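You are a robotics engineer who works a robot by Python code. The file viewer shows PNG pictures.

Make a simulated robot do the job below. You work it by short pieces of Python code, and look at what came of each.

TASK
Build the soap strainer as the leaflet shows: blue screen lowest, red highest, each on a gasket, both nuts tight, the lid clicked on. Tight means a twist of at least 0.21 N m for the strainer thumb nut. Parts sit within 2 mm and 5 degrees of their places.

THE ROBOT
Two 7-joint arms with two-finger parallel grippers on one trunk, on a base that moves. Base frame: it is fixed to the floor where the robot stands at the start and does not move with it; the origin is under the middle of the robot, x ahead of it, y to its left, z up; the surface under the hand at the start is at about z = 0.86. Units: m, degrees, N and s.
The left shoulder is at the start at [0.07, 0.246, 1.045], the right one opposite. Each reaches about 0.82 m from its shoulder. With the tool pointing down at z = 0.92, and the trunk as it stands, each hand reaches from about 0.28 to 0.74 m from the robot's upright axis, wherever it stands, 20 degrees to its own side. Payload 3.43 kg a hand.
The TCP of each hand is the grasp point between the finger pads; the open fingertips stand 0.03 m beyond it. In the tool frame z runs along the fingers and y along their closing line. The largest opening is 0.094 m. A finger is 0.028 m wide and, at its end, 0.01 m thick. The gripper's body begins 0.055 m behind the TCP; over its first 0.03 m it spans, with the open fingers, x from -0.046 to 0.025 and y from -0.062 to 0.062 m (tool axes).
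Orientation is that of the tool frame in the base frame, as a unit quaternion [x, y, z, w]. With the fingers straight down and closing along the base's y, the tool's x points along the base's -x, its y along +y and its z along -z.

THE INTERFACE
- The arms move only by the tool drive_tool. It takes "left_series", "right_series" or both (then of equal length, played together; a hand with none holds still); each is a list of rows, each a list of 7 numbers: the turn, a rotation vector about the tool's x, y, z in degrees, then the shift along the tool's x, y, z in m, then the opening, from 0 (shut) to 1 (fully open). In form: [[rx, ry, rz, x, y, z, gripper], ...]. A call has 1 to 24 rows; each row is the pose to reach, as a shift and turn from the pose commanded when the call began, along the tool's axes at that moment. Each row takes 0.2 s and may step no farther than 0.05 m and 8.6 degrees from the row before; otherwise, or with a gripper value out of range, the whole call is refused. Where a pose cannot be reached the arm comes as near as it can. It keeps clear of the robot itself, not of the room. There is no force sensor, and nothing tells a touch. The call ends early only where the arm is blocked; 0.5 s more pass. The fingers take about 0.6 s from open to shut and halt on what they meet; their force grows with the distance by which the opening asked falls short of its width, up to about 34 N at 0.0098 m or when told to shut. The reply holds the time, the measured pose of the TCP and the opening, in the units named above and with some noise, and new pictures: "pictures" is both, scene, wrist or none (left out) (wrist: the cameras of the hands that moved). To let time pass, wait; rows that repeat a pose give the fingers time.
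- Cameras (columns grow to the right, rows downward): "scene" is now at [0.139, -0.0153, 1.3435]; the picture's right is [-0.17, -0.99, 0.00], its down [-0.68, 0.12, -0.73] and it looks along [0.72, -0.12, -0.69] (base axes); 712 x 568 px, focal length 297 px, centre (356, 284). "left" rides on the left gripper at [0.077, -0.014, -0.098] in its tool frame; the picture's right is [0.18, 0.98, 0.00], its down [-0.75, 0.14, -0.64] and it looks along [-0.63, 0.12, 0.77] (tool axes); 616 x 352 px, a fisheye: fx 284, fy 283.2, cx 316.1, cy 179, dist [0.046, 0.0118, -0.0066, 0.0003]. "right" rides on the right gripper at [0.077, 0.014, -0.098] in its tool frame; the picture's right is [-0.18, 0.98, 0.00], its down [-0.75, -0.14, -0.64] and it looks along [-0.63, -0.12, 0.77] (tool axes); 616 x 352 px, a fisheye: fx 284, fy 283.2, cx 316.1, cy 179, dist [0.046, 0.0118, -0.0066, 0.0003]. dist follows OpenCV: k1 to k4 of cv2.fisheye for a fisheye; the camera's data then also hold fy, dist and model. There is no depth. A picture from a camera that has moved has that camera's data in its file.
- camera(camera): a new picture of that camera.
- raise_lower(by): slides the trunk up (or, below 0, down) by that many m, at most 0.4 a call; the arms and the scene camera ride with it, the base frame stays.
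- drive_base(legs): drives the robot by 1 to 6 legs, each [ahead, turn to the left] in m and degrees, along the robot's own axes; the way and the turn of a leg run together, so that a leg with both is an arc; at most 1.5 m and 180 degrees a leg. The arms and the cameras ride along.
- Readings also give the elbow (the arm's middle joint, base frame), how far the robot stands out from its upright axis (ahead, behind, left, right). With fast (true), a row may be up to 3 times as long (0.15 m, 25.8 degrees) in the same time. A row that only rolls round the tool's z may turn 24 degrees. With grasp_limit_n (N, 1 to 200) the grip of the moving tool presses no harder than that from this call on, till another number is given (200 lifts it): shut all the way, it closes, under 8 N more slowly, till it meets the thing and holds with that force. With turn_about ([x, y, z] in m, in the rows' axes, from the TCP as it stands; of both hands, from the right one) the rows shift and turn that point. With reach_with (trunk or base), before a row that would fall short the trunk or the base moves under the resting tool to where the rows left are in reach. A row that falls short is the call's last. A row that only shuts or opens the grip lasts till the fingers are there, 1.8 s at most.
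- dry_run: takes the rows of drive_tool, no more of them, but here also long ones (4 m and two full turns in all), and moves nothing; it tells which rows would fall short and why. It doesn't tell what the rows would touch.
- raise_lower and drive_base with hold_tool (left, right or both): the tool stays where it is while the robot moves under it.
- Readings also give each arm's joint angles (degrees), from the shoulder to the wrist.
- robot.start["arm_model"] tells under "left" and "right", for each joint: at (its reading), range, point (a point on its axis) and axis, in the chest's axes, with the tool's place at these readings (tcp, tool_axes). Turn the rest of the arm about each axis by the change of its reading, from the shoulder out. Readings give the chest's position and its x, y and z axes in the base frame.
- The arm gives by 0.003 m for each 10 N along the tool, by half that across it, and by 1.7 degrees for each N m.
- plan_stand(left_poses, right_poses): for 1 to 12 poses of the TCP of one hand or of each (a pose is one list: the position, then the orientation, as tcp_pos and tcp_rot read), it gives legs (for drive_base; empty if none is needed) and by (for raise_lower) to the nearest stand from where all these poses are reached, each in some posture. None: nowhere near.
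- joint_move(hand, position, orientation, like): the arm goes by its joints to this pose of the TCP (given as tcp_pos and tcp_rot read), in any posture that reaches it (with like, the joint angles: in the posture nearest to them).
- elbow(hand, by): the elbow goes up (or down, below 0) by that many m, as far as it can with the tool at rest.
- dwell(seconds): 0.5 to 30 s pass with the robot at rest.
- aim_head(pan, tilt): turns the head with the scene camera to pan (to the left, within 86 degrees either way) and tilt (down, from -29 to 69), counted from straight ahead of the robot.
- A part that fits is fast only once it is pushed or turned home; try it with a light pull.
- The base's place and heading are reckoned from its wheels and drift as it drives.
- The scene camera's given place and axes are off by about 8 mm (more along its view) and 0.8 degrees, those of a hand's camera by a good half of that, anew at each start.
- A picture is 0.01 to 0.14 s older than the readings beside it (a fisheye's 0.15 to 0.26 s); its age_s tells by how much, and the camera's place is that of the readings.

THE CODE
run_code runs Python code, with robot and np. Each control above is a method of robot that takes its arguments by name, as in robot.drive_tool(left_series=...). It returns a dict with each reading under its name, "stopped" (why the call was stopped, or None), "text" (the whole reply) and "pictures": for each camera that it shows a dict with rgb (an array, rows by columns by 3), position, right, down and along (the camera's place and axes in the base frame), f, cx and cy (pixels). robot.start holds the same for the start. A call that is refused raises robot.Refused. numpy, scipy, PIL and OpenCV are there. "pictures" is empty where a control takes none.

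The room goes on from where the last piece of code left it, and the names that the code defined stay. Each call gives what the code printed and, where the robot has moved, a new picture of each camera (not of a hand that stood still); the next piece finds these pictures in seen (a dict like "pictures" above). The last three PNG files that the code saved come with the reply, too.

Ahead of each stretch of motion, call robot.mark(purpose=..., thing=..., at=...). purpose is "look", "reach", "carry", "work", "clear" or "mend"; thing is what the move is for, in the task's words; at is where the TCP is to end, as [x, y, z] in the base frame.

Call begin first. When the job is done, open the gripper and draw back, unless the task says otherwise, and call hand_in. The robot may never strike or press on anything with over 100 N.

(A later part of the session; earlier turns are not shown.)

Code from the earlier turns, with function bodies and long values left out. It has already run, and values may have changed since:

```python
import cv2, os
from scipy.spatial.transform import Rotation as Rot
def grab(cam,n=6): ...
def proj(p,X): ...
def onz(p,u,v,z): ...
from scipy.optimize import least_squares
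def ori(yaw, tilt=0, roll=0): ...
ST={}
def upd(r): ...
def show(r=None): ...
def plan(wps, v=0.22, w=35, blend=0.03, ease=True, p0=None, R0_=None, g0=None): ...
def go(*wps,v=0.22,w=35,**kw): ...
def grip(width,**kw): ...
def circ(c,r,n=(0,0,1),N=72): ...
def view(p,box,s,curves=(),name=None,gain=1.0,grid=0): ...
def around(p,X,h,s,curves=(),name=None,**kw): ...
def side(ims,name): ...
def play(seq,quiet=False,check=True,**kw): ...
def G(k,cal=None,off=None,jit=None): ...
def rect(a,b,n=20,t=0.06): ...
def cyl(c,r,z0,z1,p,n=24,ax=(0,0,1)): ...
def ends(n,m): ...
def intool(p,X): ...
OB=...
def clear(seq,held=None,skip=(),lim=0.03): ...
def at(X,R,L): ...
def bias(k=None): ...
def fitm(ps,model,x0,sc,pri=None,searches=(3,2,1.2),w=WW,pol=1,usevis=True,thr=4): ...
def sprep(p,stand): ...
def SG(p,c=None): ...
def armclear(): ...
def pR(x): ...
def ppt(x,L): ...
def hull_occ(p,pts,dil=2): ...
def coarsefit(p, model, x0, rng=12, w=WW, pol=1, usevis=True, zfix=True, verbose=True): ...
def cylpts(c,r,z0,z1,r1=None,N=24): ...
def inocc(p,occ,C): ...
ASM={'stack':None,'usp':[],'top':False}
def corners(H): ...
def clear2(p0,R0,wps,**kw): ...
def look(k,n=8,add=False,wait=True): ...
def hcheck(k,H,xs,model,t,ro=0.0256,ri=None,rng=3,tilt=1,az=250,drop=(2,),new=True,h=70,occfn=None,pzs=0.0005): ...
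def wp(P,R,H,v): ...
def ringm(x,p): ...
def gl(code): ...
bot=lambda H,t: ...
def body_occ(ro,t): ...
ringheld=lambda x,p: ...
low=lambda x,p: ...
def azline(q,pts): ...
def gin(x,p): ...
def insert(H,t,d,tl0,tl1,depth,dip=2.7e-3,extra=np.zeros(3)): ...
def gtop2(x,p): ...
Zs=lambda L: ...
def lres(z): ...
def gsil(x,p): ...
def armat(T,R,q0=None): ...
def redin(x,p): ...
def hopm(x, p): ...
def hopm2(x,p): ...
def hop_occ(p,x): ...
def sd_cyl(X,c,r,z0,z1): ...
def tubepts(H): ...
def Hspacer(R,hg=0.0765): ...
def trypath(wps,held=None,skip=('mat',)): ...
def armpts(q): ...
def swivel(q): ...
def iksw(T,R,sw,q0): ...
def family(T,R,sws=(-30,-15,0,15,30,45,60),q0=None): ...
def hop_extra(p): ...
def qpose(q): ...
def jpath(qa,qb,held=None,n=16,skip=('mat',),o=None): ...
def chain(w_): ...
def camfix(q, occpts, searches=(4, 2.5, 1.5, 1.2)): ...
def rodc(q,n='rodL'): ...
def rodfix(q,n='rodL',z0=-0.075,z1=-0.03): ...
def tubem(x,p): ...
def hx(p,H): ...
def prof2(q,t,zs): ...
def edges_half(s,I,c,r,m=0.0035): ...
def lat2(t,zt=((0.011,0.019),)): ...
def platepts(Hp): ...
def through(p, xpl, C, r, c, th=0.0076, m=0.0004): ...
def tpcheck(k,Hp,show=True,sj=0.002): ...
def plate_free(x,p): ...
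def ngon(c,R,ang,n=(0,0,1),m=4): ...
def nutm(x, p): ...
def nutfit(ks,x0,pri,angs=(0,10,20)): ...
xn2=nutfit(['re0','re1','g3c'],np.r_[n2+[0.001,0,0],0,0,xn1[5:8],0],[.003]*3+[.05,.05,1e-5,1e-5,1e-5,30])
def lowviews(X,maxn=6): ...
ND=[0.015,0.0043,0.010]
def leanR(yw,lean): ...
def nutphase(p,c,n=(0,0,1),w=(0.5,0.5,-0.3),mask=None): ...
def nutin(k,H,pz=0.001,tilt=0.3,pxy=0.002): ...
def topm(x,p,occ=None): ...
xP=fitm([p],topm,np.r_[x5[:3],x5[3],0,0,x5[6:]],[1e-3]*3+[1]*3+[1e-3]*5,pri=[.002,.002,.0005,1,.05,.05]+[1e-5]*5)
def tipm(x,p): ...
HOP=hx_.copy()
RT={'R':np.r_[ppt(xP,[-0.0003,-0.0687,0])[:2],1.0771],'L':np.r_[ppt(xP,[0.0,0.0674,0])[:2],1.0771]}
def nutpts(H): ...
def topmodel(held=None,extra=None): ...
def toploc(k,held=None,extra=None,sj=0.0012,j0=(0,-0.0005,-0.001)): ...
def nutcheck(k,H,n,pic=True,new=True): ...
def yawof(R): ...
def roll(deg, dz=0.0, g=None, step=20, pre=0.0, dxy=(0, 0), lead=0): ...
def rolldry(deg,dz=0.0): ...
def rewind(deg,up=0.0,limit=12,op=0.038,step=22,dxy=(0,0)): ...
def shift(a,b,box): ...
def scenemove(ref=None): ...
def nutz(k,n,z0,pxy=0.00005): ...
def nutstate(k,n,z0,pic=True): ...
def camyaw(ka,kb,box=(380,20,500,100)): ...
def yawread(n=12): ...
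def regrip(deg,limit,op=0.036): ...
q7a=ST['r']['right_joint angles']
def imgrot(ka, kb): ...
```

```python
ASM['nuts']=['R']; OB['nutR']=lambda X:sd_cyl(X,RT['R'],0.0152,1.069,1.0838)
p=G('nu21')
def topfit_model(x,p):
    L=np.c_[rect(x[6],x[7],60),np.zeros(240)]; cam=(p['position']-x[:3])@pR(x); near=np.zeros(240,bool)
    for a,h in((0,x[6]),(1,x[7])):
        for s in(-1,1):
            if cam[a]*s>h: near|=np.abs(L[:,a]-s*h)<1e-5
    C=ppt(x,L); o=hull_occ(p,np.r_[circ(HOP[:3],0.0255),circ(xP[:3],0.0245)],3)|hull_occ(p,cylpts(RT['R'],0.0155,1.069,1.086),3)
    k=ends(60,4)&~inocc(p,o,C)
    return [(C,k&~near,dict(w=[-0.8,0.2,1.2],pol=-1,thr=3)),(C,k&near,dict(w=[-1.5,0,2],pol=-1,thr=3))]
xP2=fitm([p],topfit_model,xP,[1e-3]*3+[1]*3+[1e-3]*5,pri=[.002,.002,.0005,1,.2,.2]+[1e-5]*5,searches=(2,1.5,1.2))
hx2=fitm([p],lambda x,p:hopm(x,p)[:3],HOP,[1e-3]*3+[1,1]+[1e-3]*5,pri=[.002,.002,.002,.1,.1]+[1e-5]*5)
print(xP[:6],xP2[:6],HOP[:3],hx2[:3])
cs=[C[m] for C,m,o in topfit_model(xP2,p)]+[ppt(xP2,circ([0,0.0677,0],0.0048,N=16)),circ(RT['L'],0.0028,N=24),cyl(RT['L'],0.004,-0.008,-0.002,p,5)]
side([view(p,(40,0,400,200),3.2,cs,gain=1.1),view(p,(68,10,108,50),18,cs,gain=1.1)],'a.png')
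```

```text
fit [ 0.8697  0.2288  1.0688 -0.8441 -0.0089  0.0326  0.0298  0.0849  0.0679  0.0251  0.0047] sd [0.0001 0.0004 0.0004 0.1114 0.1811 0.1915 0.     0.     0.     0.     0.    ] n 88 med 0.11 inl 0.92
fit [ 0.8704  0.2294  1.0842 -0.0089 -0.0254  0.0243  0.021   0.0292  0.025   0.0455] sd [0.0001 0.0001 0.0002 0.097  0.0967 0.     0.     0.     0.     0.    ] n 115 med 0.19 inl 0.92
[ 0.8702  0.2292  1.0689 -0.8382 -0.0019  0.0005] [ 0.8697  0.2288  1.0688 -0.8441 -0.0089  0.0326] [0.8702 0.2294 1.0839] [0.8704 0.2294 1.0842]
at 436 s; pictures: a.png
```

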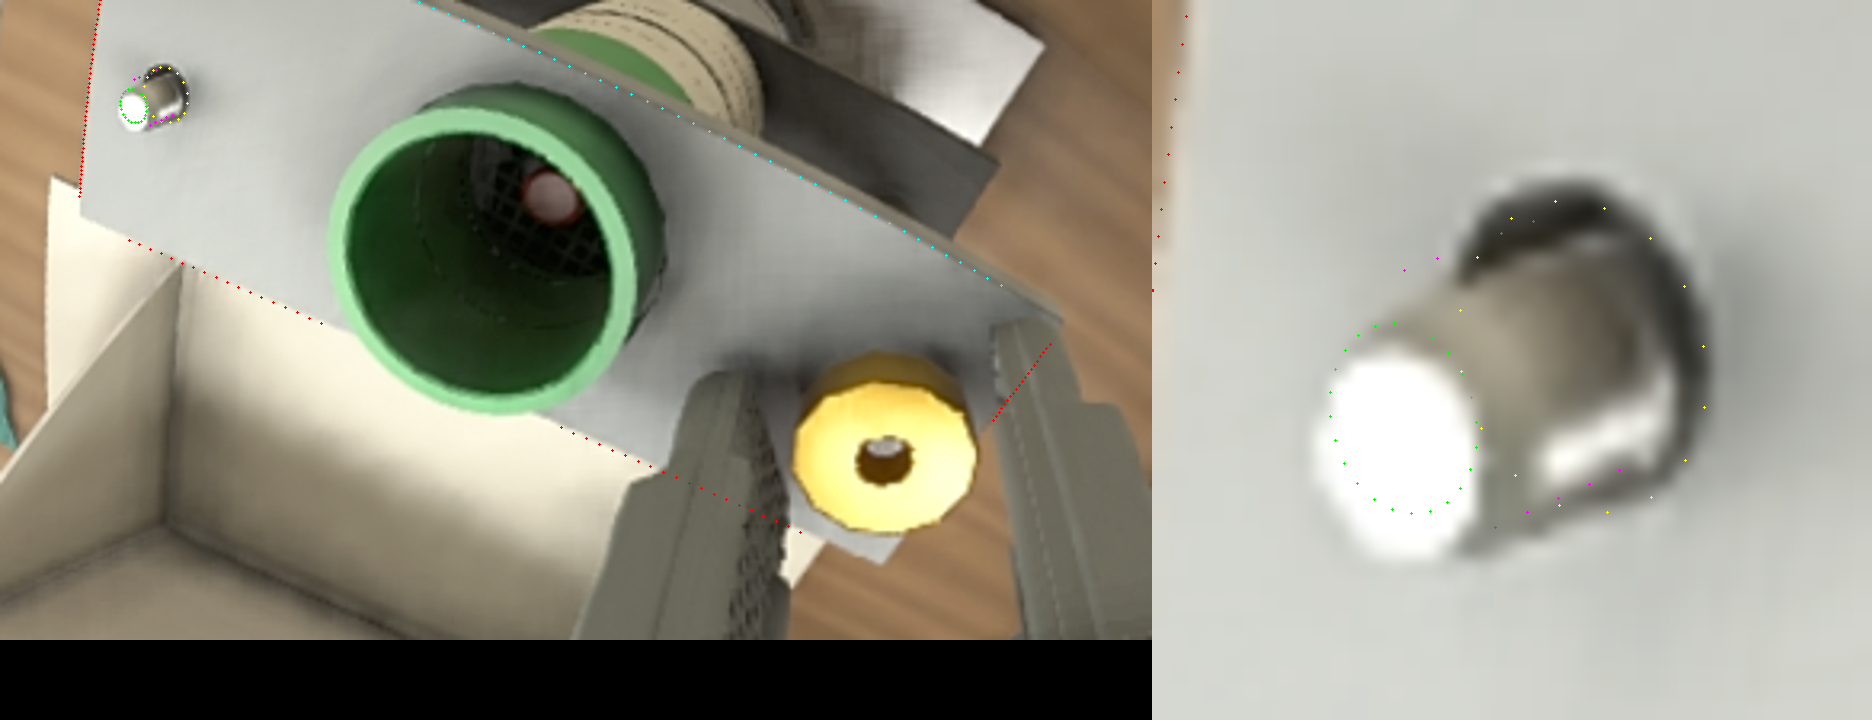

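```python
uv=proj(p,RT['L'])+np.array([-10,40])/18
tLn=onz(p,uv[0],uv[1],1.0771); print(tLn,RT['L'],'in new plate frame',((tLn-xP2[:3])@pR(xP2)*1000).round(2),'R',((RT['R']-xP2[:3])@pR(xP2)*1000).round(2))
# the same from the view at yaw 12
q=G('nu11'); side([around(q,RT['L'],20,18,[circ(RT['L'],0.0028,N=24),circ(tLn,0.0028,N=24),ppt(xP,circ([0,0.0677,0],0.0048,N=16))],gain=1.0)],'a.png')
c0=ST['cp'].copy(); Rc=ST['cR'].copy()
Rn=ori(2,0); Tn=at(np.r_[xn2[:2],0.8851],Rn,[0,0,0.0215])+[0.001,0.001,-0.0005]; Th=Tn+[0,0,0.024]
wps=[(c0+[0,0,0.03],ori(-132,0),None,0.10),((0.80,0.03,1.125),ori(-100,0),None),((0.68,-0.2,1.06),ori(-45,0),None),((0.53,-0.29,0.99),ori(-5,0),None),(Th+[0.004,0,0.02],Rn,None,0.18),(Th,Rn,None,0.1)]
seq=plan(wps,w=42); clear(seq,skip=('mat',)); s=[seq[i] for i in np.linspace(0,len(seq)-1,22).round().astype(int)]
print(chain([(a,b) for a,b,_ in s]+[(Tn,Rn)]))
```

```text
[0.8699 0.2968 1.0771] [0.8712 0.2966 1.0771] in new plate frame [-0.89 67.96  8.39] R [  0.13 -68.32   8.31]
rows 21 clearances mm [(1, 'nutR', 'fingers', 0), (7, 'top', 'fingers', 0), (11, 'neck', 'fingers', 0), (12, 'rodR', 'fingers', 0), (14, 'wallB', 'cam', 0), (17, 'uspR', 'fingers', 0), (18, 'stack', 'fingers', 0)]
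every row is in reach
at 436 s; pictures: scene, a.png
```

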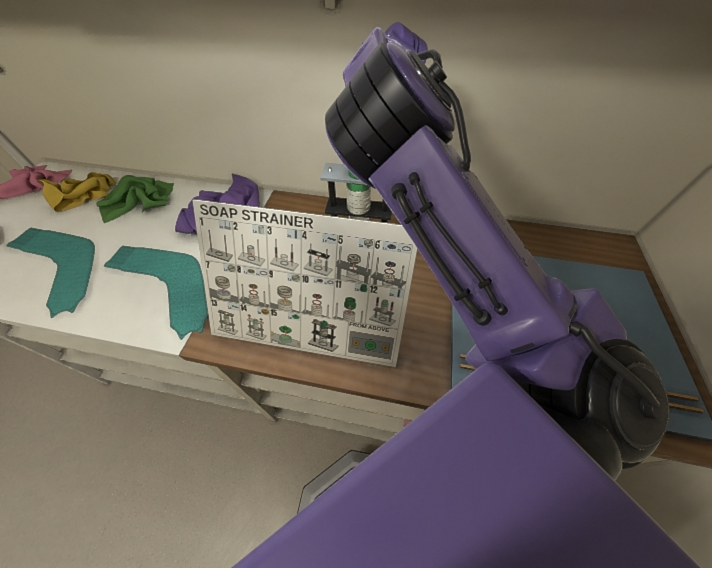

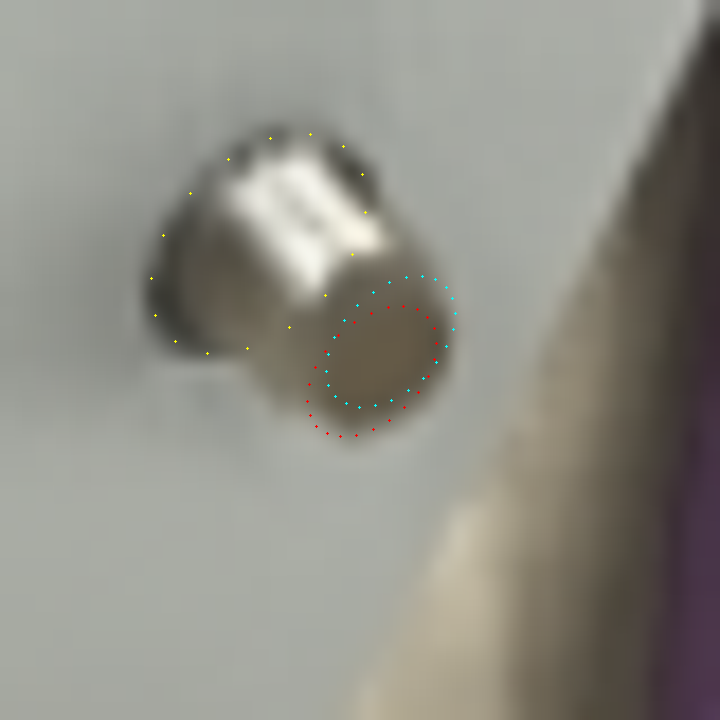

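```python
xP=xP2.copy(); xP[4:6]=0; HOP=hx2.copy(); HOP[3:5]=0; RT['L']=tLn+[0.0001,0,0]
robot.mark(purpose='reach',thing='thumb nut',at=list(Tn))
play(seq); armclear()
p=look('nv0',add=True)
xn=nutfit(['nv0'],np.r_[onz(p,*proj(p,np.r_[xn2[:2],0.8851]),0.8851),0,0,ND,2],[.003,.003,.0005,.1,.1,1e-5,1e-5,1e-5,5],angs=(0,))
xc=coarsefit(p,nutm,xn,8); xn=nutfit(['nv0'],xc,[.003,.003,.0005,.1,.1,1e-5,1e-5,1e-5,5],angs=(0,))
ph=nutphase(p,xn[:3],w=(0.5,0.3,-0.8))
print('in tool',intool(p,xn[:3]))
side([around(p,xn[:3],60,7,[C[m] for C,m,o in nutm(xn,p) if m.sum()>1],gain=1.2)],'a.png')
```

```text
t 440.3 stopped None tcp [ 0.4803 -0.288   0.9297] err mm [-2.6 -1.  -0.4] deg [ 0.12 -0.11 -0.51] open 0.0379 q [153.3, 37.9, -99.2, 136.7, 85.4, -38.8, -119.9] elbow [0.5713, -0.1198, 1.3944] chest z 1.2049
forearm axis to leaflet mm 341 to lamp 220 q6 -38.8
nv0 tcp [ 0.4805 -0.2874  0.9305] vs cmd mm [-2.4 -0.4  0.4] [ 0.   -0.14 -0.38]
[ 0.4822 -0.2881  0.8851 -0.0012 -0.      0.0148  0.0043  0.01    2.2481] 0.19 0.84
coarse px [0.5 0. ] mm [0.  0.3 0. ] score 48.0
[ 0.4822 -0.2881  0.8851 -0.0033  0.0003  0.0148  0.0043  0.01    2.8801] 0.2 0.85
mean r 14.55 shift [-0.13  0.03] amp 0.17 flat azimuth 2.3 n 180
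in tool [-0.0016 -0.0007  0.0454]
at 441 s; pictures: scene, right, a.png
```

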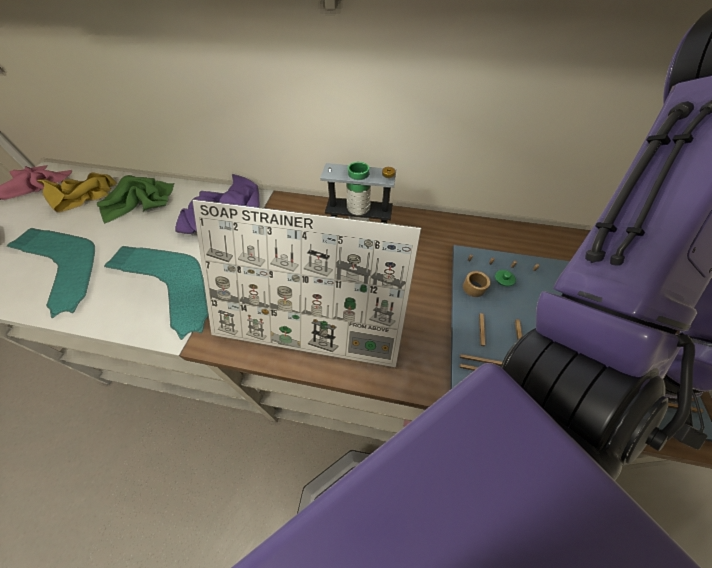

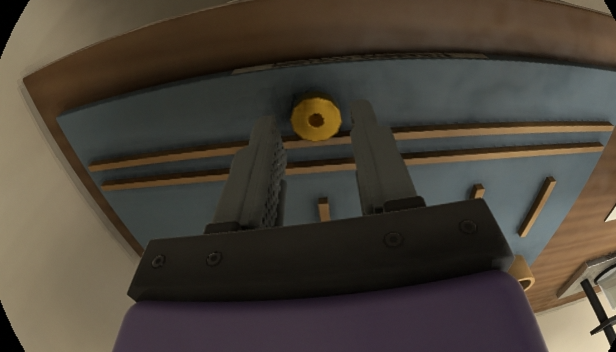

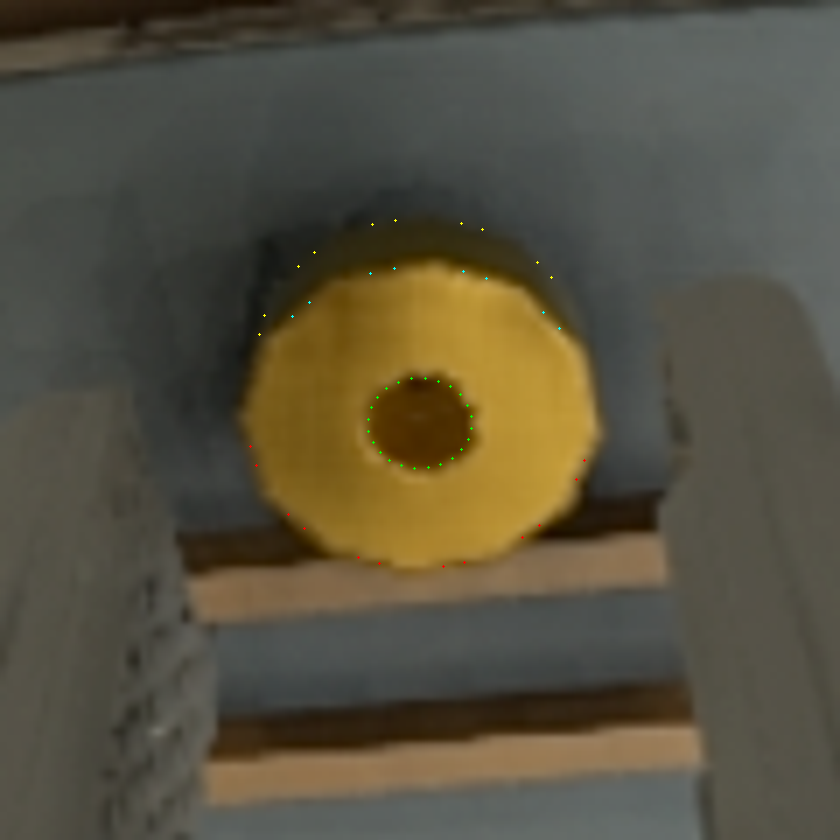

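```python
Rn=ori(2.5,0)
Tn=at(xn[:3],Rn,[0,0,0.0205])-bias('nv0')-[0.0003,0,0.0005]
go((Tn,Rn,0.035,0.05))
grip(0.0,grasp_limit_n=20)
p=look('nv1')
Hm1,x=nutin('nv1',dict(c=np.array([0,0,p['tp'][2]-0.8851]),n=np.array([0,0,1.])@p['tR']),pz=0.0005)
Hm1['n'][1]=0
side([around(p,x[:3],50,8,[C[m] for C,m,o in nutm(x,p) if m.sum()>1],gain=1.2)],'a.png')
HELD=nutpts(Hm1)
R1=ori(142,0)
Th=RT['L']+[0,0,0.007]-np.array([0.5,-3.3,2.0])*1e-3-R1@bot(Hm1,0.0144)
c0=ST['cp'].copy()
wps=[(c0+[0,0,0.04],None,None,0.10),((0.66,-0.2,1.04),ori(45,0),None),((0.79,0.04,1.125),ori(90,0),None),((0.815,0.22,1.132),ori(125,0),None),(Th+[-0.012,-0.006,0.012],R1,None,0.18),(Th,R1,None,0.06)]
seq=plan(wps,w=42); clear(seq,held=HELD,skip=('mat',)); s=[seq[i] for i in np.linspace(0,len(seq)-1,16).round().astype(int)]
print(len(seq),chain([(a,b) for a,b,_ in s]+[(Th-[0,0,0.012],R1)]+[(Th-[0,0,0.012],ori(y_,0)) for y_ in (90,40,-10,-60,-100,-128)]))
```

```text
t 442.2 stopped None tcp [ 0.4824 -0.2881  0.9051] err mm [-1.9 -0.4  0.4] deg [ 0.   -0.11 -0.32] open 0.0351 q [150.3, 42.9, -95.1, 134.7, 93.1, -38.8, -125.6] elbow [0.5892, -0.132, 1.3746] chest z 1.2049
t 442.9 stopped None tcp [ 0.4824 -0.2884  0.9049] err mm [-1.9 -0.7  0.2] deg [ 0.   -0.11 -0.32] open 0.029 q [150.4, 43.0, -95.1, 134.7, 93.1, -38.8, -125.6] elbow [0.589, -0.1332, 1.373] chest z 1.2049
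nv1 tcp [ 0.4826 -0.2874  0.9053] vs cmd mm [-1.7  0.3  0.6] [ 0.06 -0.13 -0.28]
fit [ 0.4825 -0.2877  0.8852  0.0197  0.0161  0.0148  0.0043  0.01   91.9885] sd [0.0003 0.0001 0.0004 0.295  0.2973 0.     0.     0.     2.7164] n 29 med 0.23 inl 0.83
nut in tool {'c': array([ 0.0001, -0.0003,  0.0201]), 'n': array([-0.0026,  0.0009, -1.    ])}
rows 24 clearances mm [(9, 'rodL', 'held', 23), (14, 'top', 'held', 23), (16, 'neck', 'fingers', 19), (16, 'neck', 'held', 19), (16, 'rodL', 'fingers', 23), (18, 'top', 'fingers', 23), (22, 'uspL', 'held', 23), (25, 'nutR', 'fingers', 17), (27, 'uspL', 'fingers', 23), (29, 'lamp', 'wrist', 18)]
24 right hand would fall short: row 23 (row 23: joint 7 at its end (1 is at the shoulder); short by 0.001 m and 7.0 degrees
at 443 s; pictures: scene, right, a.png
```

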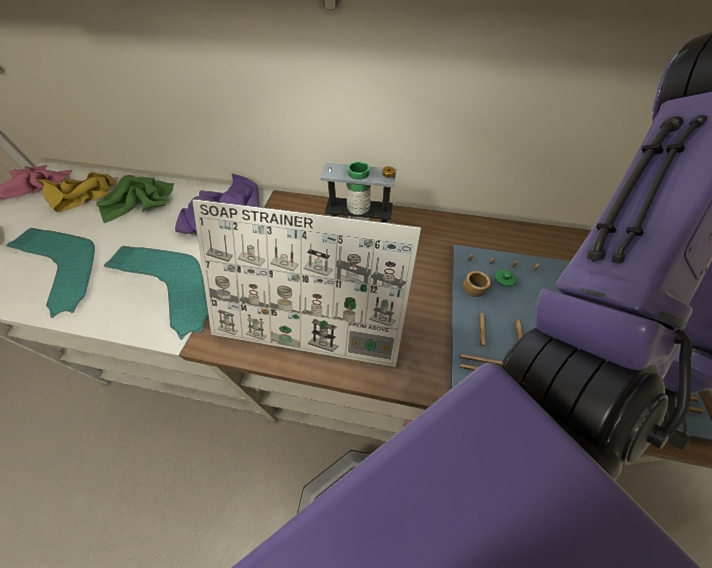

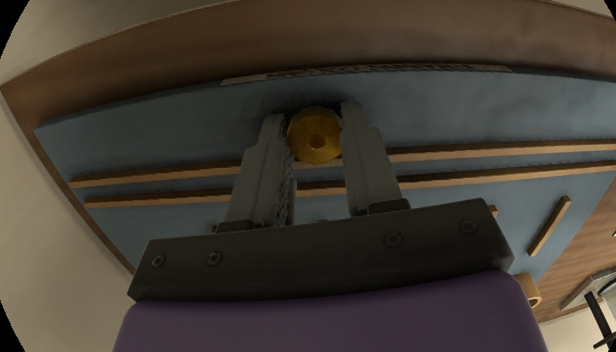

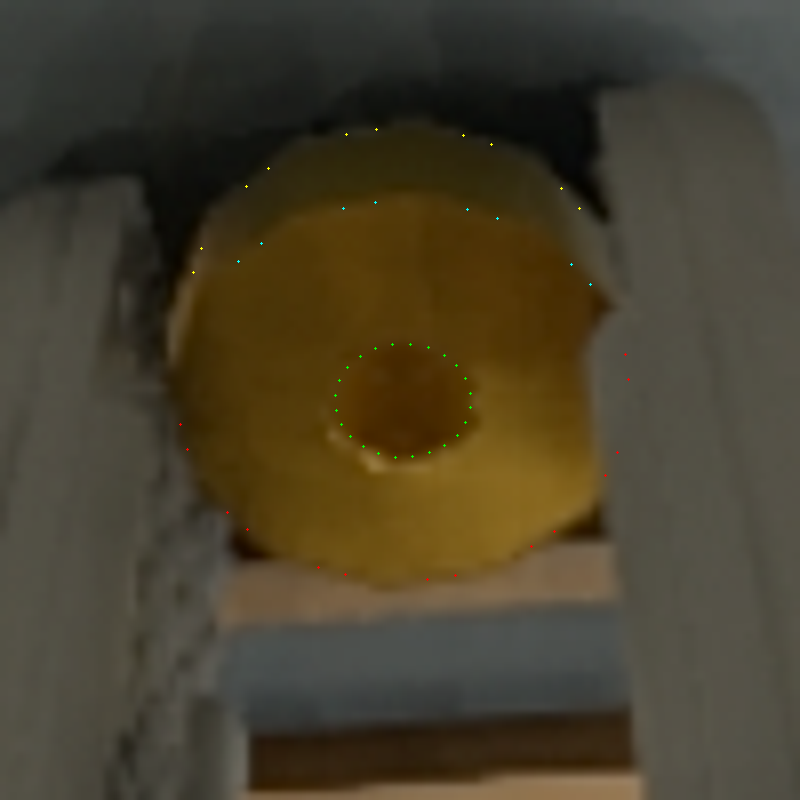

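```python
R1=ori(151,0)
Th=RT['L']+[0,0,0.007]-np.array([0.5,-3.3,2.0])*1e-3-R1@bot(Hm1,0.0144)
wps=[(c0+[0,0,0.04],None,None,0.10),((0.66,-0.2,1.04),ori(48,0),None),((0.785,0.04,1.125),ori(95,0),None),((0.808,0.22,1.134),ori(130,0),None),(Th+[-0.015,-0.004,0.013],R1,None,0.18),(Th,R1,None,0.06)]
seq=plan(wps,w=42); clear(seq,held=HELD,skip=('mat',)); s=[seq[i] for i in np.linspace(0,len(seq)-1,16).round().astype(int)]
t=chain([(a,b) for a,b,_ in s]+[(Th-[0,0,0.012],R1)]+[(Th-[0,0,0.012],ori(y_,0)) for y_ in (90,40,-10,-60,-100,-119)]); print(len(seq),t)
robot.mark(purpose='carry',thing='thumb nut',at=list(Th-[0,0,0.01]))
play(seq); armclear()
Hm2,d=nutcheck('nv2',Hm1,'L')
Lq=sprep(grab('left',20),ST['stand']); S=SG(sprep(grab('scene',20),ST['stand']))
side([around(Lq,RT['L']+[0,0,0.005],24,16,[],gain=1.1),around(S,RT['L']+[0,0,0.005],24,16,[],gain=1.1)],'b.png')
```

```text
rows 24 clearances mm [(9, 'rodL', 'held', 23), (14, 'top', 'held', 23), (16, 'rodL', 'fingers', 23), (18, 'neck', 'fingers', 21), (18, 'top', 'fingers', 23), (20, 'neck', 'held', 20), (22, 'uspL', 'held', 23), (22, 'wallB', 'cam', 23), (27, 'lamp', 'wrist', 18), (27, 'uspL', 'fingers', 23)]
24 every row is in reach
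t 448.6 stopped None tcp [0.8695 0.2973 1.1183] err mm [ 0.3 -2.6  1.7] deg [-0.11  0.03 -0.55] open 0.0284 q [119.5, 0.0, -25.1, 40.1, 52.3, -99.2, -93.4] elbow [0.575, 0.1367, 1.3273] chest z 1.2052
forearm axis to leaflet mm 200 to lamp 101 q6 -99.2
nv2 tcp [0.869  0.2984 1.118 ] vs cmd mm [-0.1 -1.5  1.3] [ 0.05  0.11 -0.48]
coarse jit mm [ 0. -1. -1.]
jit [-0.0001 -0.0009 -0.0012  0.0505  0.0384  0.022 ] sd [0.0001 0.0001 0.0002 0.0874 0.0897 0.0775] [(24, 0.5), (18, 0.35), (16, 0.1), (31, 0.1), (61, 0.2)]
true-cmd [-0.2 -2.4  0.1]
in tool [-0.0003 -0.0003  0.02  ] nut bottom - tip [-1.13  1.22  5.26]
at 449 s; pictures: scene, right, a.png, b.png
```

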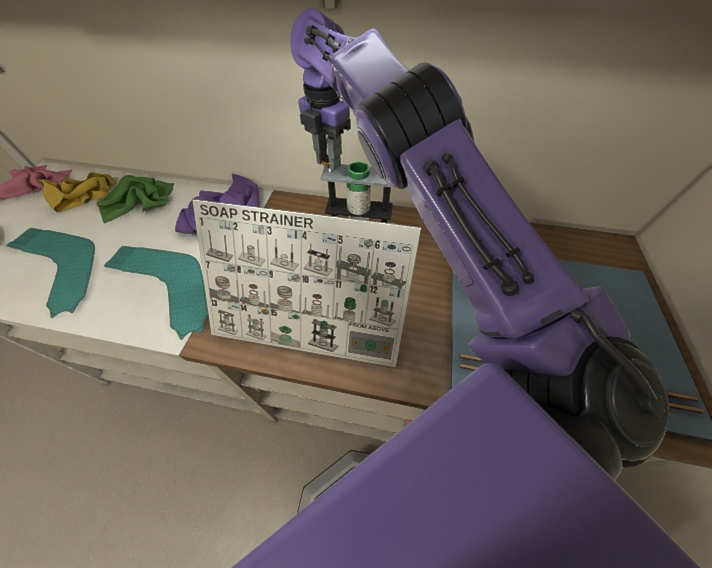

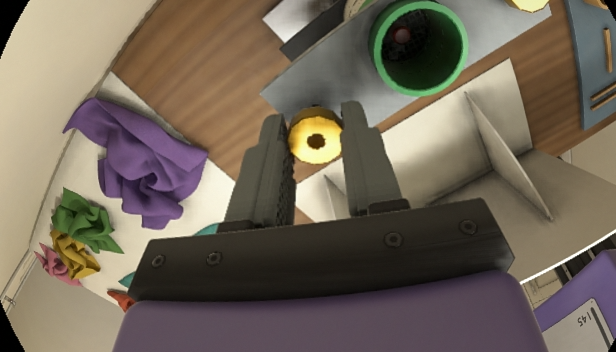

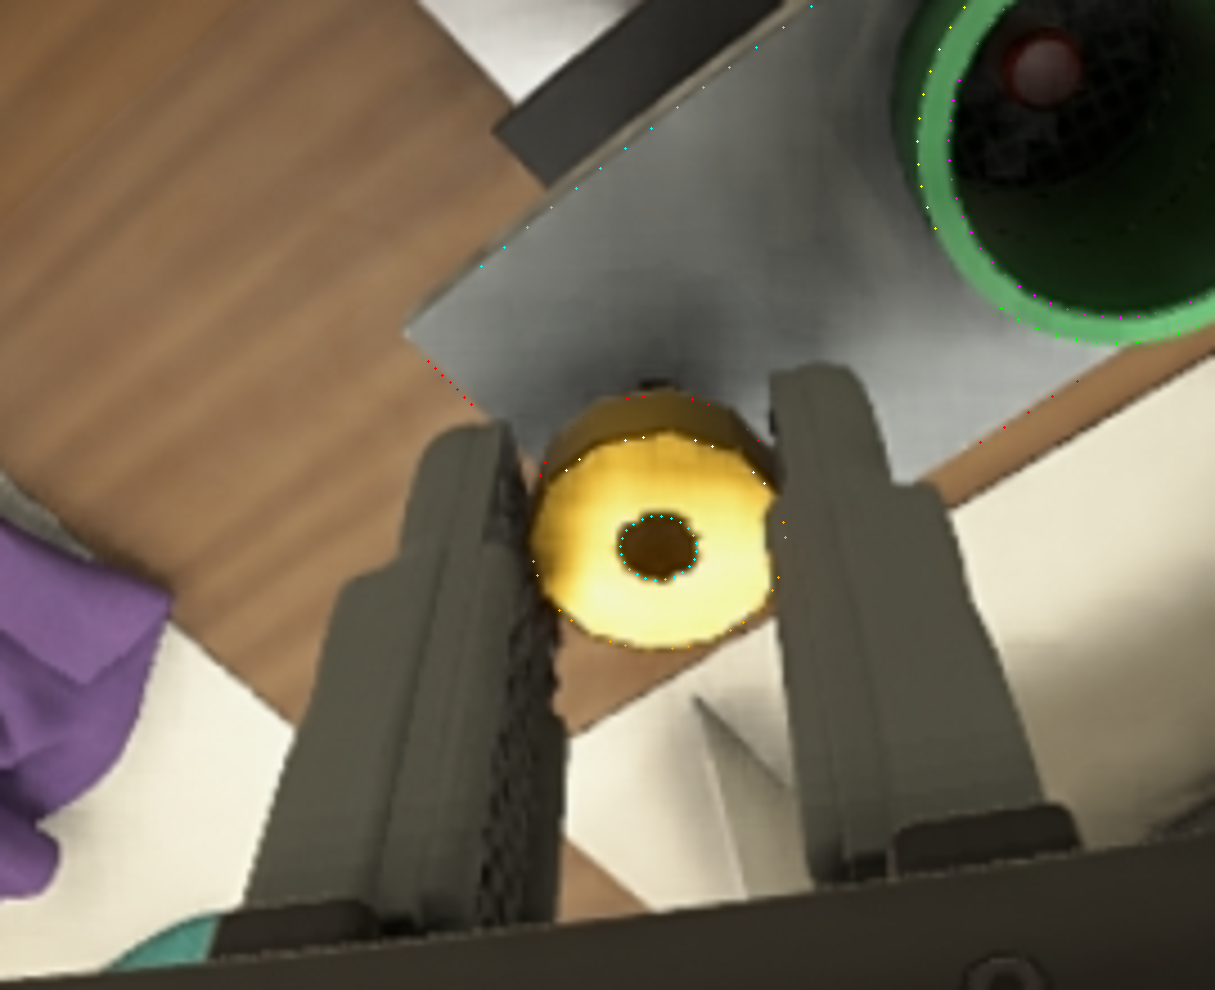

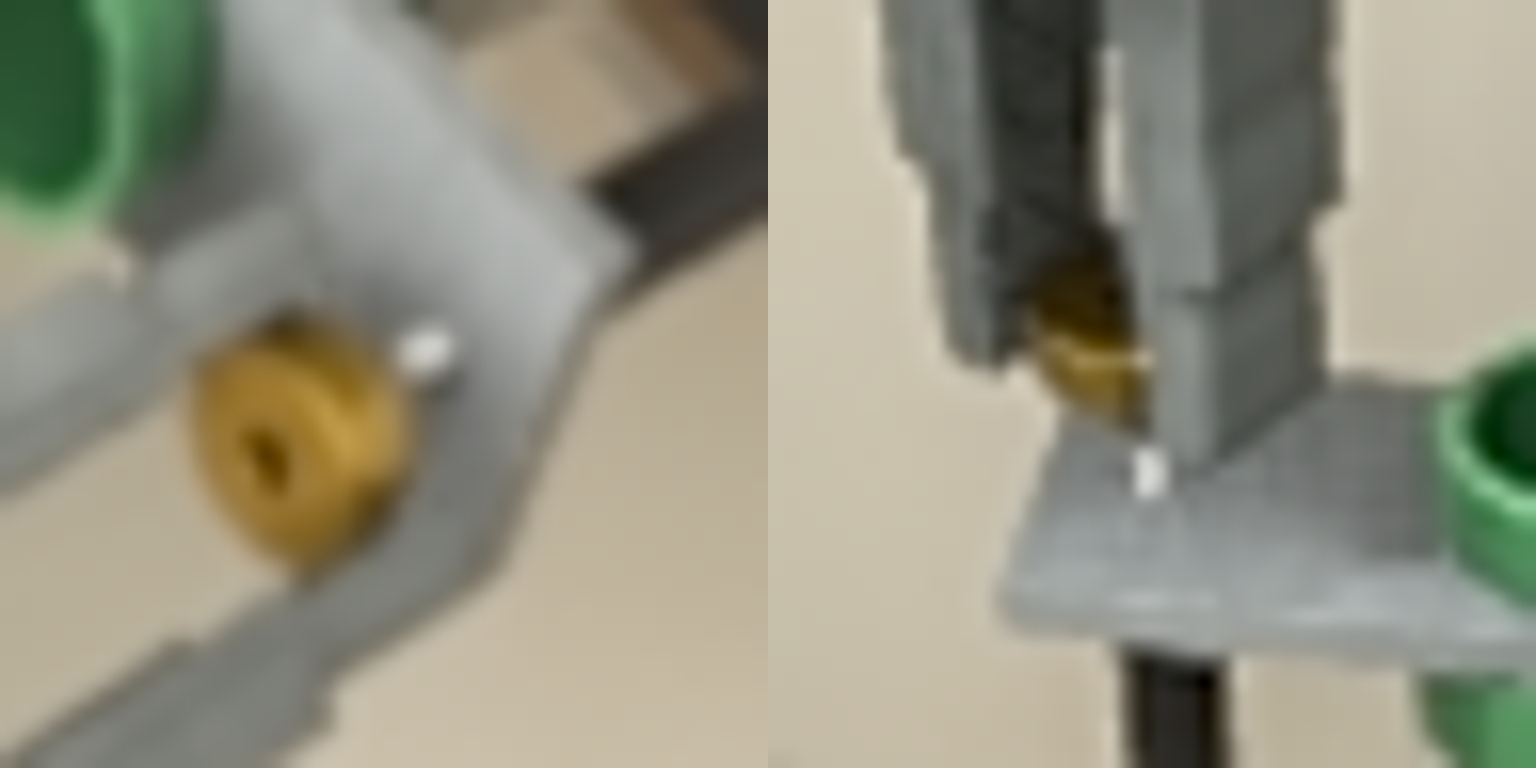

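```python
c1=ST['cp'].copy()
go((c1+[0.0011,-0.0011,-0.003],None,None,0.015),(c1+[0.0011,-0.0011,-0.0088],None,None,0.015))
Hm3,d=nutcheck('nv3',Hm2,'L')
```

```text
t 450.3 stopped None tcp [0.8694 0.2961 1.1101] err mm [-0.9 -2.7  2.3] deg [-0.11  0.03 -0.55] open 0.0284 q [118.9, 0.1, -25.2, 40.5, 52.0, -98.0, -94.2] elbow [0.5769, 0.1401, 1.3239] chest z 1.2047
nv3 tcp [0.8699 0.2973 1.1099] vs cmd mm [-0.4 -1.6  2.1] [ 0.04  0.17 -0.5 ]
coarse jit mm [ 0. -1. -2.]
jit [ 0.0003 -0.0008 -0.0012  0.0175  0.0638  0.0225] sd [0.0001 0.0001 0.0002 0.089  0.0885 0.075 ] [(20, 0.46), (19, 0.3), (22, 0.1), (31, 0.1), (61, 0.3)]
true-cmd [-0.1 -2.4  0.9]
in tool [-0.     -0.0005  0.0199] nut bottom - tip [ 0.4   0.07 -2.65]
at 451 s; pictures: scene, right, a.png
```

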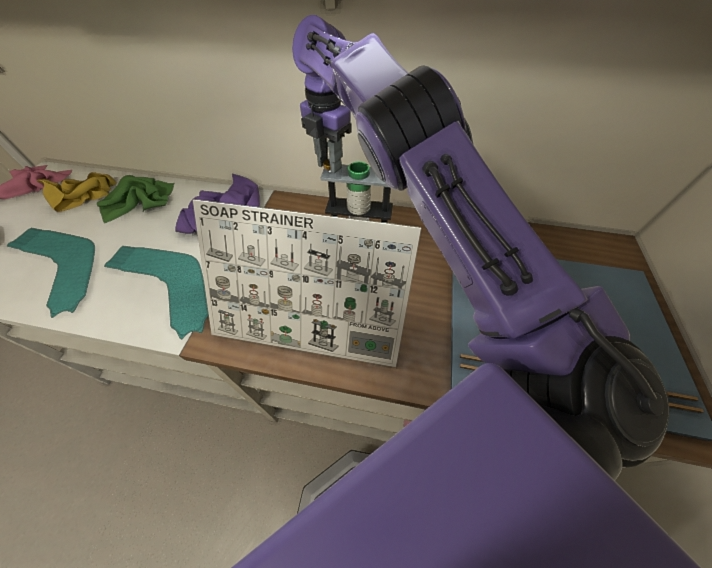

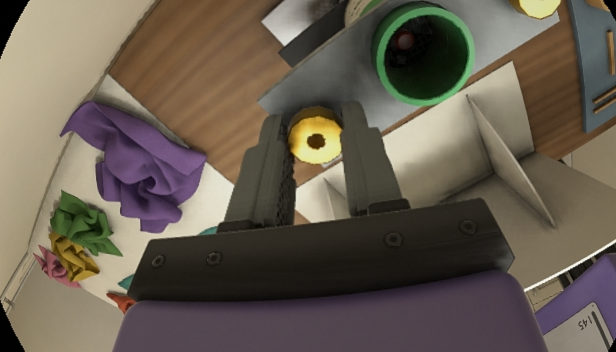

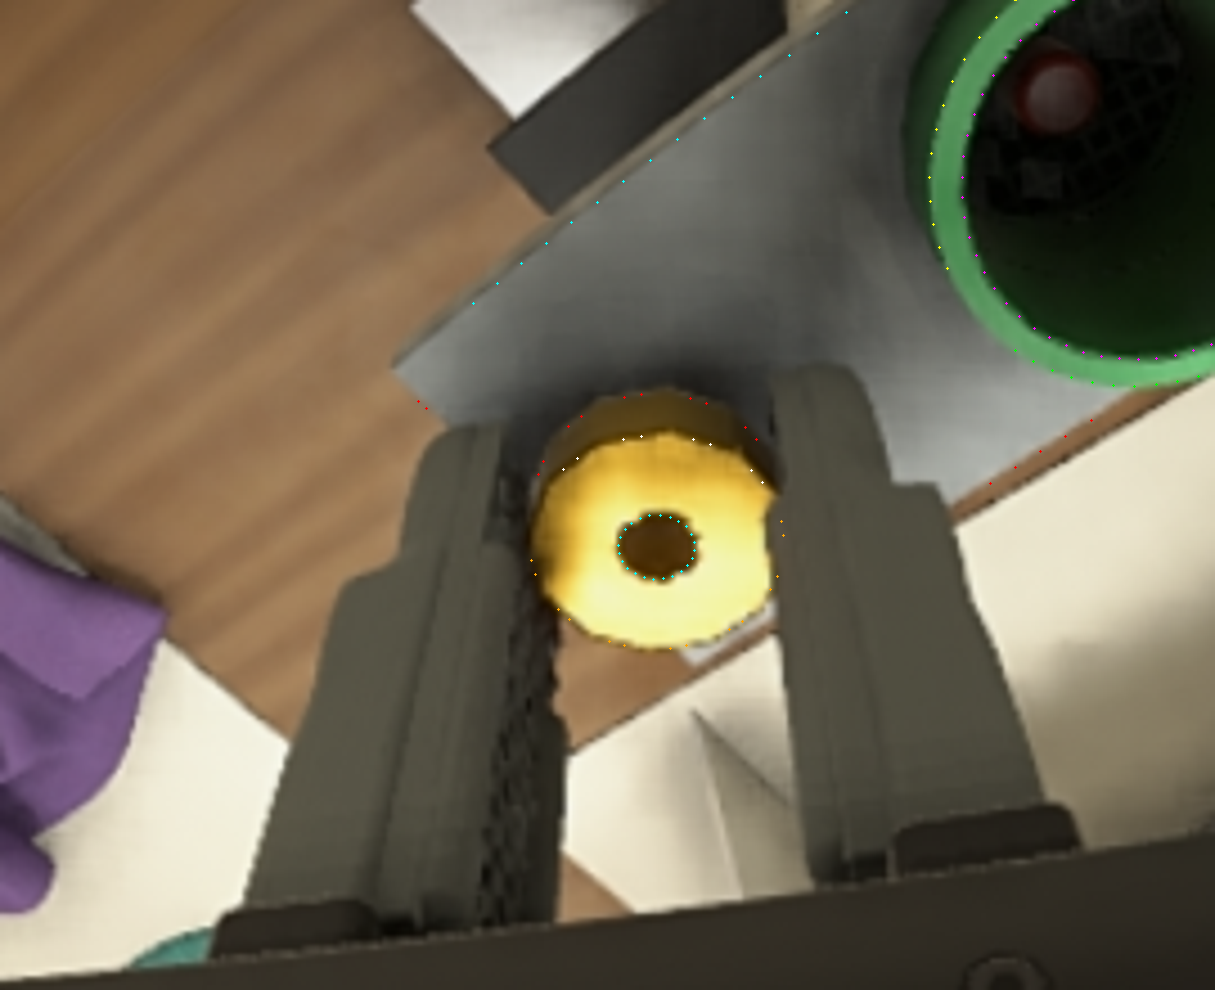

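```python
robot.mark(purpose='work',thing='thumb nut',at=list(ST['p']-[0,0,0.006]))
print(rolldry(270,0.002))
X0,_=nutz('nv3','L',1.089); print((X0[2]-0.0144-1.0771)*1000)
roll(270,dz=0.0008,pre=0.0012,step=20)
X=nutstate('nv4','L',1.088)
```

```text
every row is in reach
-3.0887807777177922
t 454.2 stopped None tcp [0.8714 0.2967 1.1086] err mm [ 1.1 -2.1  2.8] deg [-0.06  0.1  -0.23] open 0.0284 q [115.1, -5.9, -43.0, 41.1, 72.4, -101.7, 171.9] elbow [0.5641, 0.158, 1.3086] chest z 1.205
nv4 tcp [0.8708 0.2973 1.1086] vs cmd mm [ 0.5 -1.6  2.8] [-0.04 -0.03 -0.19]
coarse jit mm [ 0.  -1.   0.5]
jit [-0.0002 -0.0011  0.     -0.0007  0.0032  0.0518] sd [0.0001 0.0001 0.0003 0.0986 0.0955 0.0861] [(12, 0.09), (37, 0.2), (4, 0.13), (1, 0.12), (5, 0.28)]
true-cmd [ 0.3 -2.6  2.8]
bottom - tip -2.79 lateral 0.46 in tool [ 0.0001 -0.0004  0.0199] | hand yaw -119.09 yaw err -0.09 flats - hand 1.0 flats 1.9 opening 0.0284
at 455 s; pictures: scene, right, a.png
```

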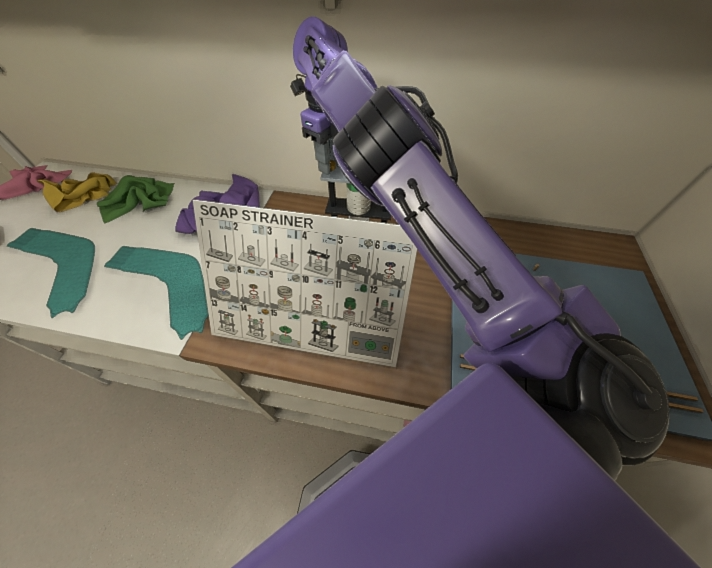

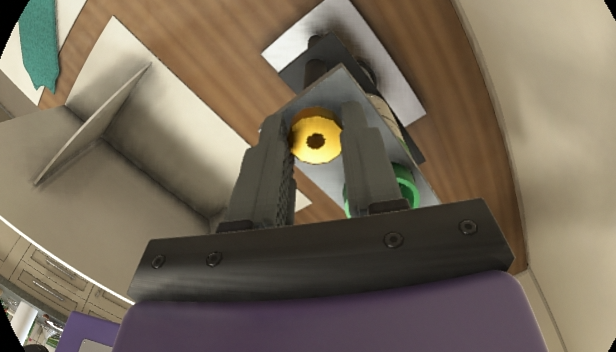

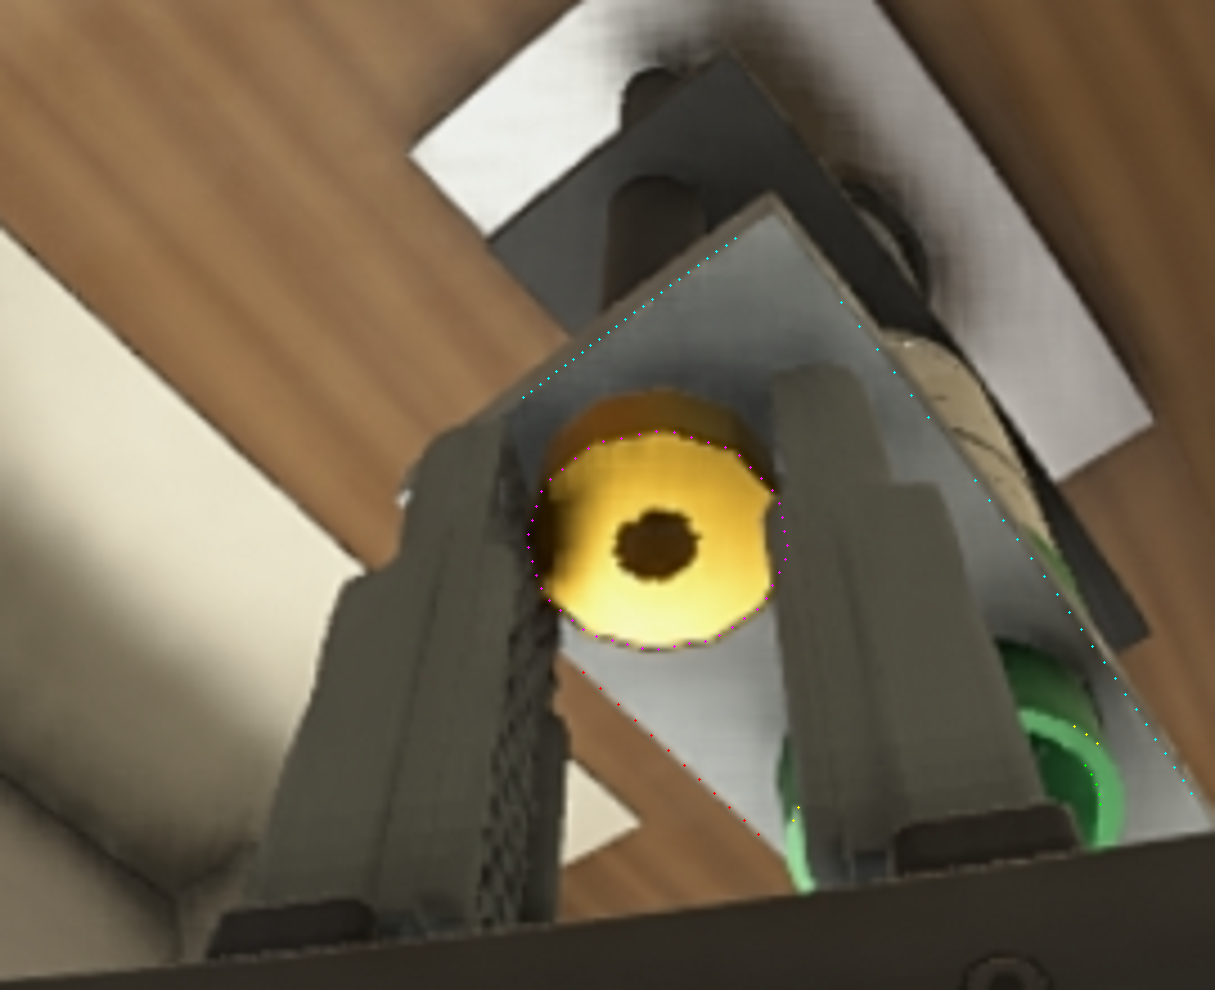

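```python
rewind(270,up=0.0015,limit=20)
X=nutstate('nv5','L',1.088)
```

```text
t 459.0 stopped None tcp [0.8723 0.2962 1.11  ] err mm [ 2.  -2.6  2.7] deg [ 0.25  0.05 -0.07] open 0.0284 q [118.5, -0.8, -27.8, 40.7, 55.0, -98.1, -95.5] elbow [0.5733, 0.1408, 1.3207] chest z 1.2061
nv5 tcp [0.8714 0.2967 1.1095] vs cmd mm [ 1.1 -2.1  2.1] [ 0.09  0.16 -0.14]
coarse jit mm [-0.5 -1.  -1. ]
jit [-0.0004 -0.001  -0.0011  0.0206  0.0773  0.0322] sd [0.0001 0.0001 0.0002 0.0899 0.0895 0.0763] [(19, 0.61), (19, 0.3), (22, 0.1), (31, 0.0), (61, 0.3)]
true-cmd [ 0.7 -3.1  1. ]
bottom - tip -4.05 lateral 0.17 in tool [-0.0013 -0.0002  0.0209] | hand yaw 150.92 yaw err -0.08 flats - hand -0.2 flats 0.7 opening 0.0284
at 459 s; pictures: scene, right, a.png
```

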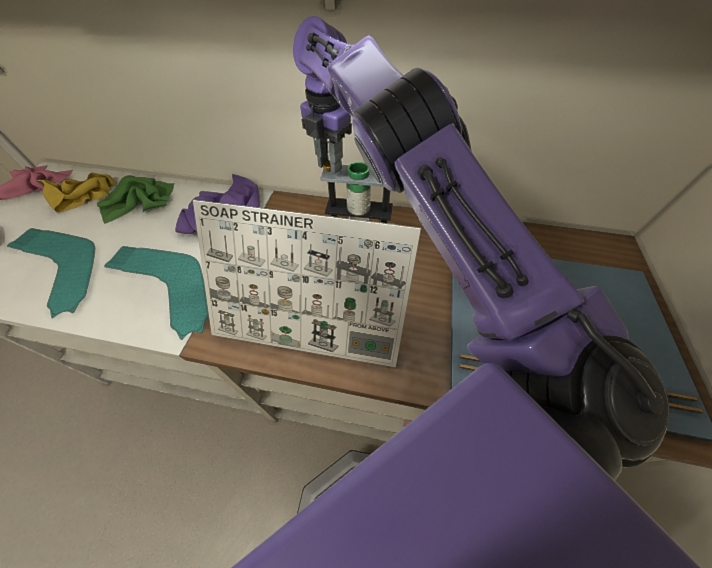

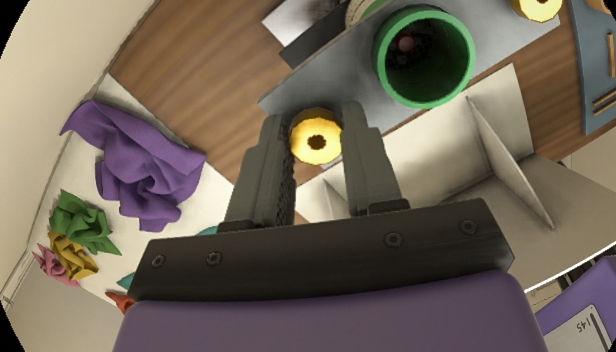

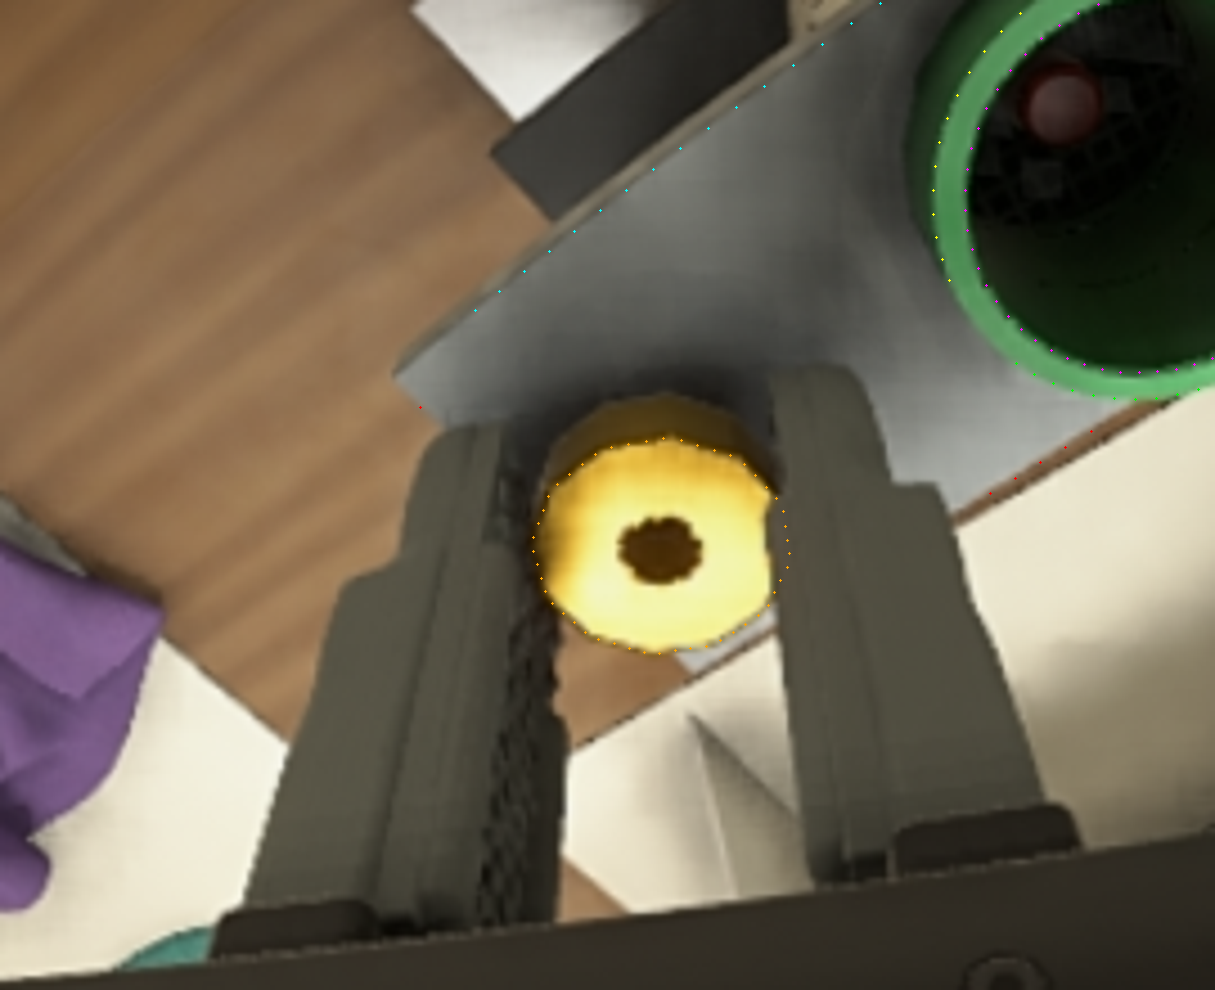

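```python
roll(268,dz=0.001,step=22,dxy=(-0.0005,0.0002))
for i in range(3):
    rewind(268,up=0.0 if i else -0.0005,limit=20)
    roll(268,dz=0.0009,step=22)
X=nutstate('nv6','L',1.0845)
```

```text
t 462.7 stopped None tcp [0.871  0.2975 1.1085] err mm [ 1.2 -1.5  2.2] deg [ 0.26  0.02 -0.33] open 0.0284 q [115.1, -5.7, -42.6, 41.0, 72.1, -101.5, 169.8] elbow [0.5629, 0.1566, 1.3108] chest z 1.2055
t 467.2 stopped None tcp [0.8708 0.2971 1.1069] err mm [ 1.  -1.9  1.1] deg [ 0.11 -0.03 -0.29] open 0.0284 q [118.7, -0.9, -27.5, 41.3, 54.5, -97.6, -95.5] elbow [0.5725, 0.1412, 1.3229] chest z 1.2056
t 470.4 stopped None tcp [0.8712 0.2965 1.1077] err mm [ 1.4 -2.5  2.8] deg [-0.06  0.1  -0.23] open 0.0284 q [114.4, -6.4, -44.7, 41.0, 74.3, -102.2, 169.7] elbow [0.5632, 0.1593, 1.3051] chest z 1.2061
t 474.9 stopped None tcp [0.8725 0.2963 1.1072] err mm [ 2.7 -2.7  2.3] deg [-0.05  0.25 -0.18] open 0.0288 q [118.3, -0.4, -27.0, 40.3, 54.0, -98.2, -94.9] elbow [0.5759, 0.139, 1.3188] chest z 1.2045
t 478.3 stopped None tcp [0.8717 0.2979 1.1069] err mm [ 1.9 -1.1  2.9] deg [ 0.32 -0.08 -0.23] open 0.0287 q [114.2, -6.8, -45.3, 41.6, 75.0, -101.4, 168.9] elbow [0.5658, 0.1605, 1.3092] chest z 1.2085
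t 482.7 stopped None tcp [0.8713 0.2961 1.1062] err mm [ 1.5 -2.9  2.2] deg [ 0.05 -0.25 -0.32] open 0.0291 q [118.8, -0.8, -26.7, 41.8, 53.2, -96.5, -95.8] elbow [0.5729, 0.1377, 1.3218] chest z 1.2054
t 486.1 stopped None tcp [0.8699 0.2981 1.1043] err mm [ 0.1 -0.9  1.2] deg [ 0.26  0.02 -0.33] open 0.0284 q [115.0, -6.4, -43.4, 41.8, 72.8, -101.0, 169.3] elbow [0.5663, 0.1612, 1.3112] chest z 1.2052
nv6 tcp [0.8695 0.2981 1.1042] vs cmd mm [-0.2 -0.9  1.1] [ 0.12 -0.09 -0.37]
coarse jit mm [ 1.5 -1.  -0.5]
jit [ 0.0018 -0.0007  0.0006 -0.0034  0.0047  0.0636] sd [0.0002 0.0002 0.0004 0.0992 0.0984 0.0912] [(11, 0.04), (33, 0.21), (4, 0.28), (0, 0), (0, 0)]
true-cmd [ 1.5 -1.6  1.7]
bottom - tip -6.43 lateral 0.38 in tool [-0.0013 -0.0005  0.0198] | hand yaw -117.29 yaw err -0.29 flats - hand 3.9 flats 6.6 opening 0.0284
at 487 s; pictures: scene, right, a.png
```

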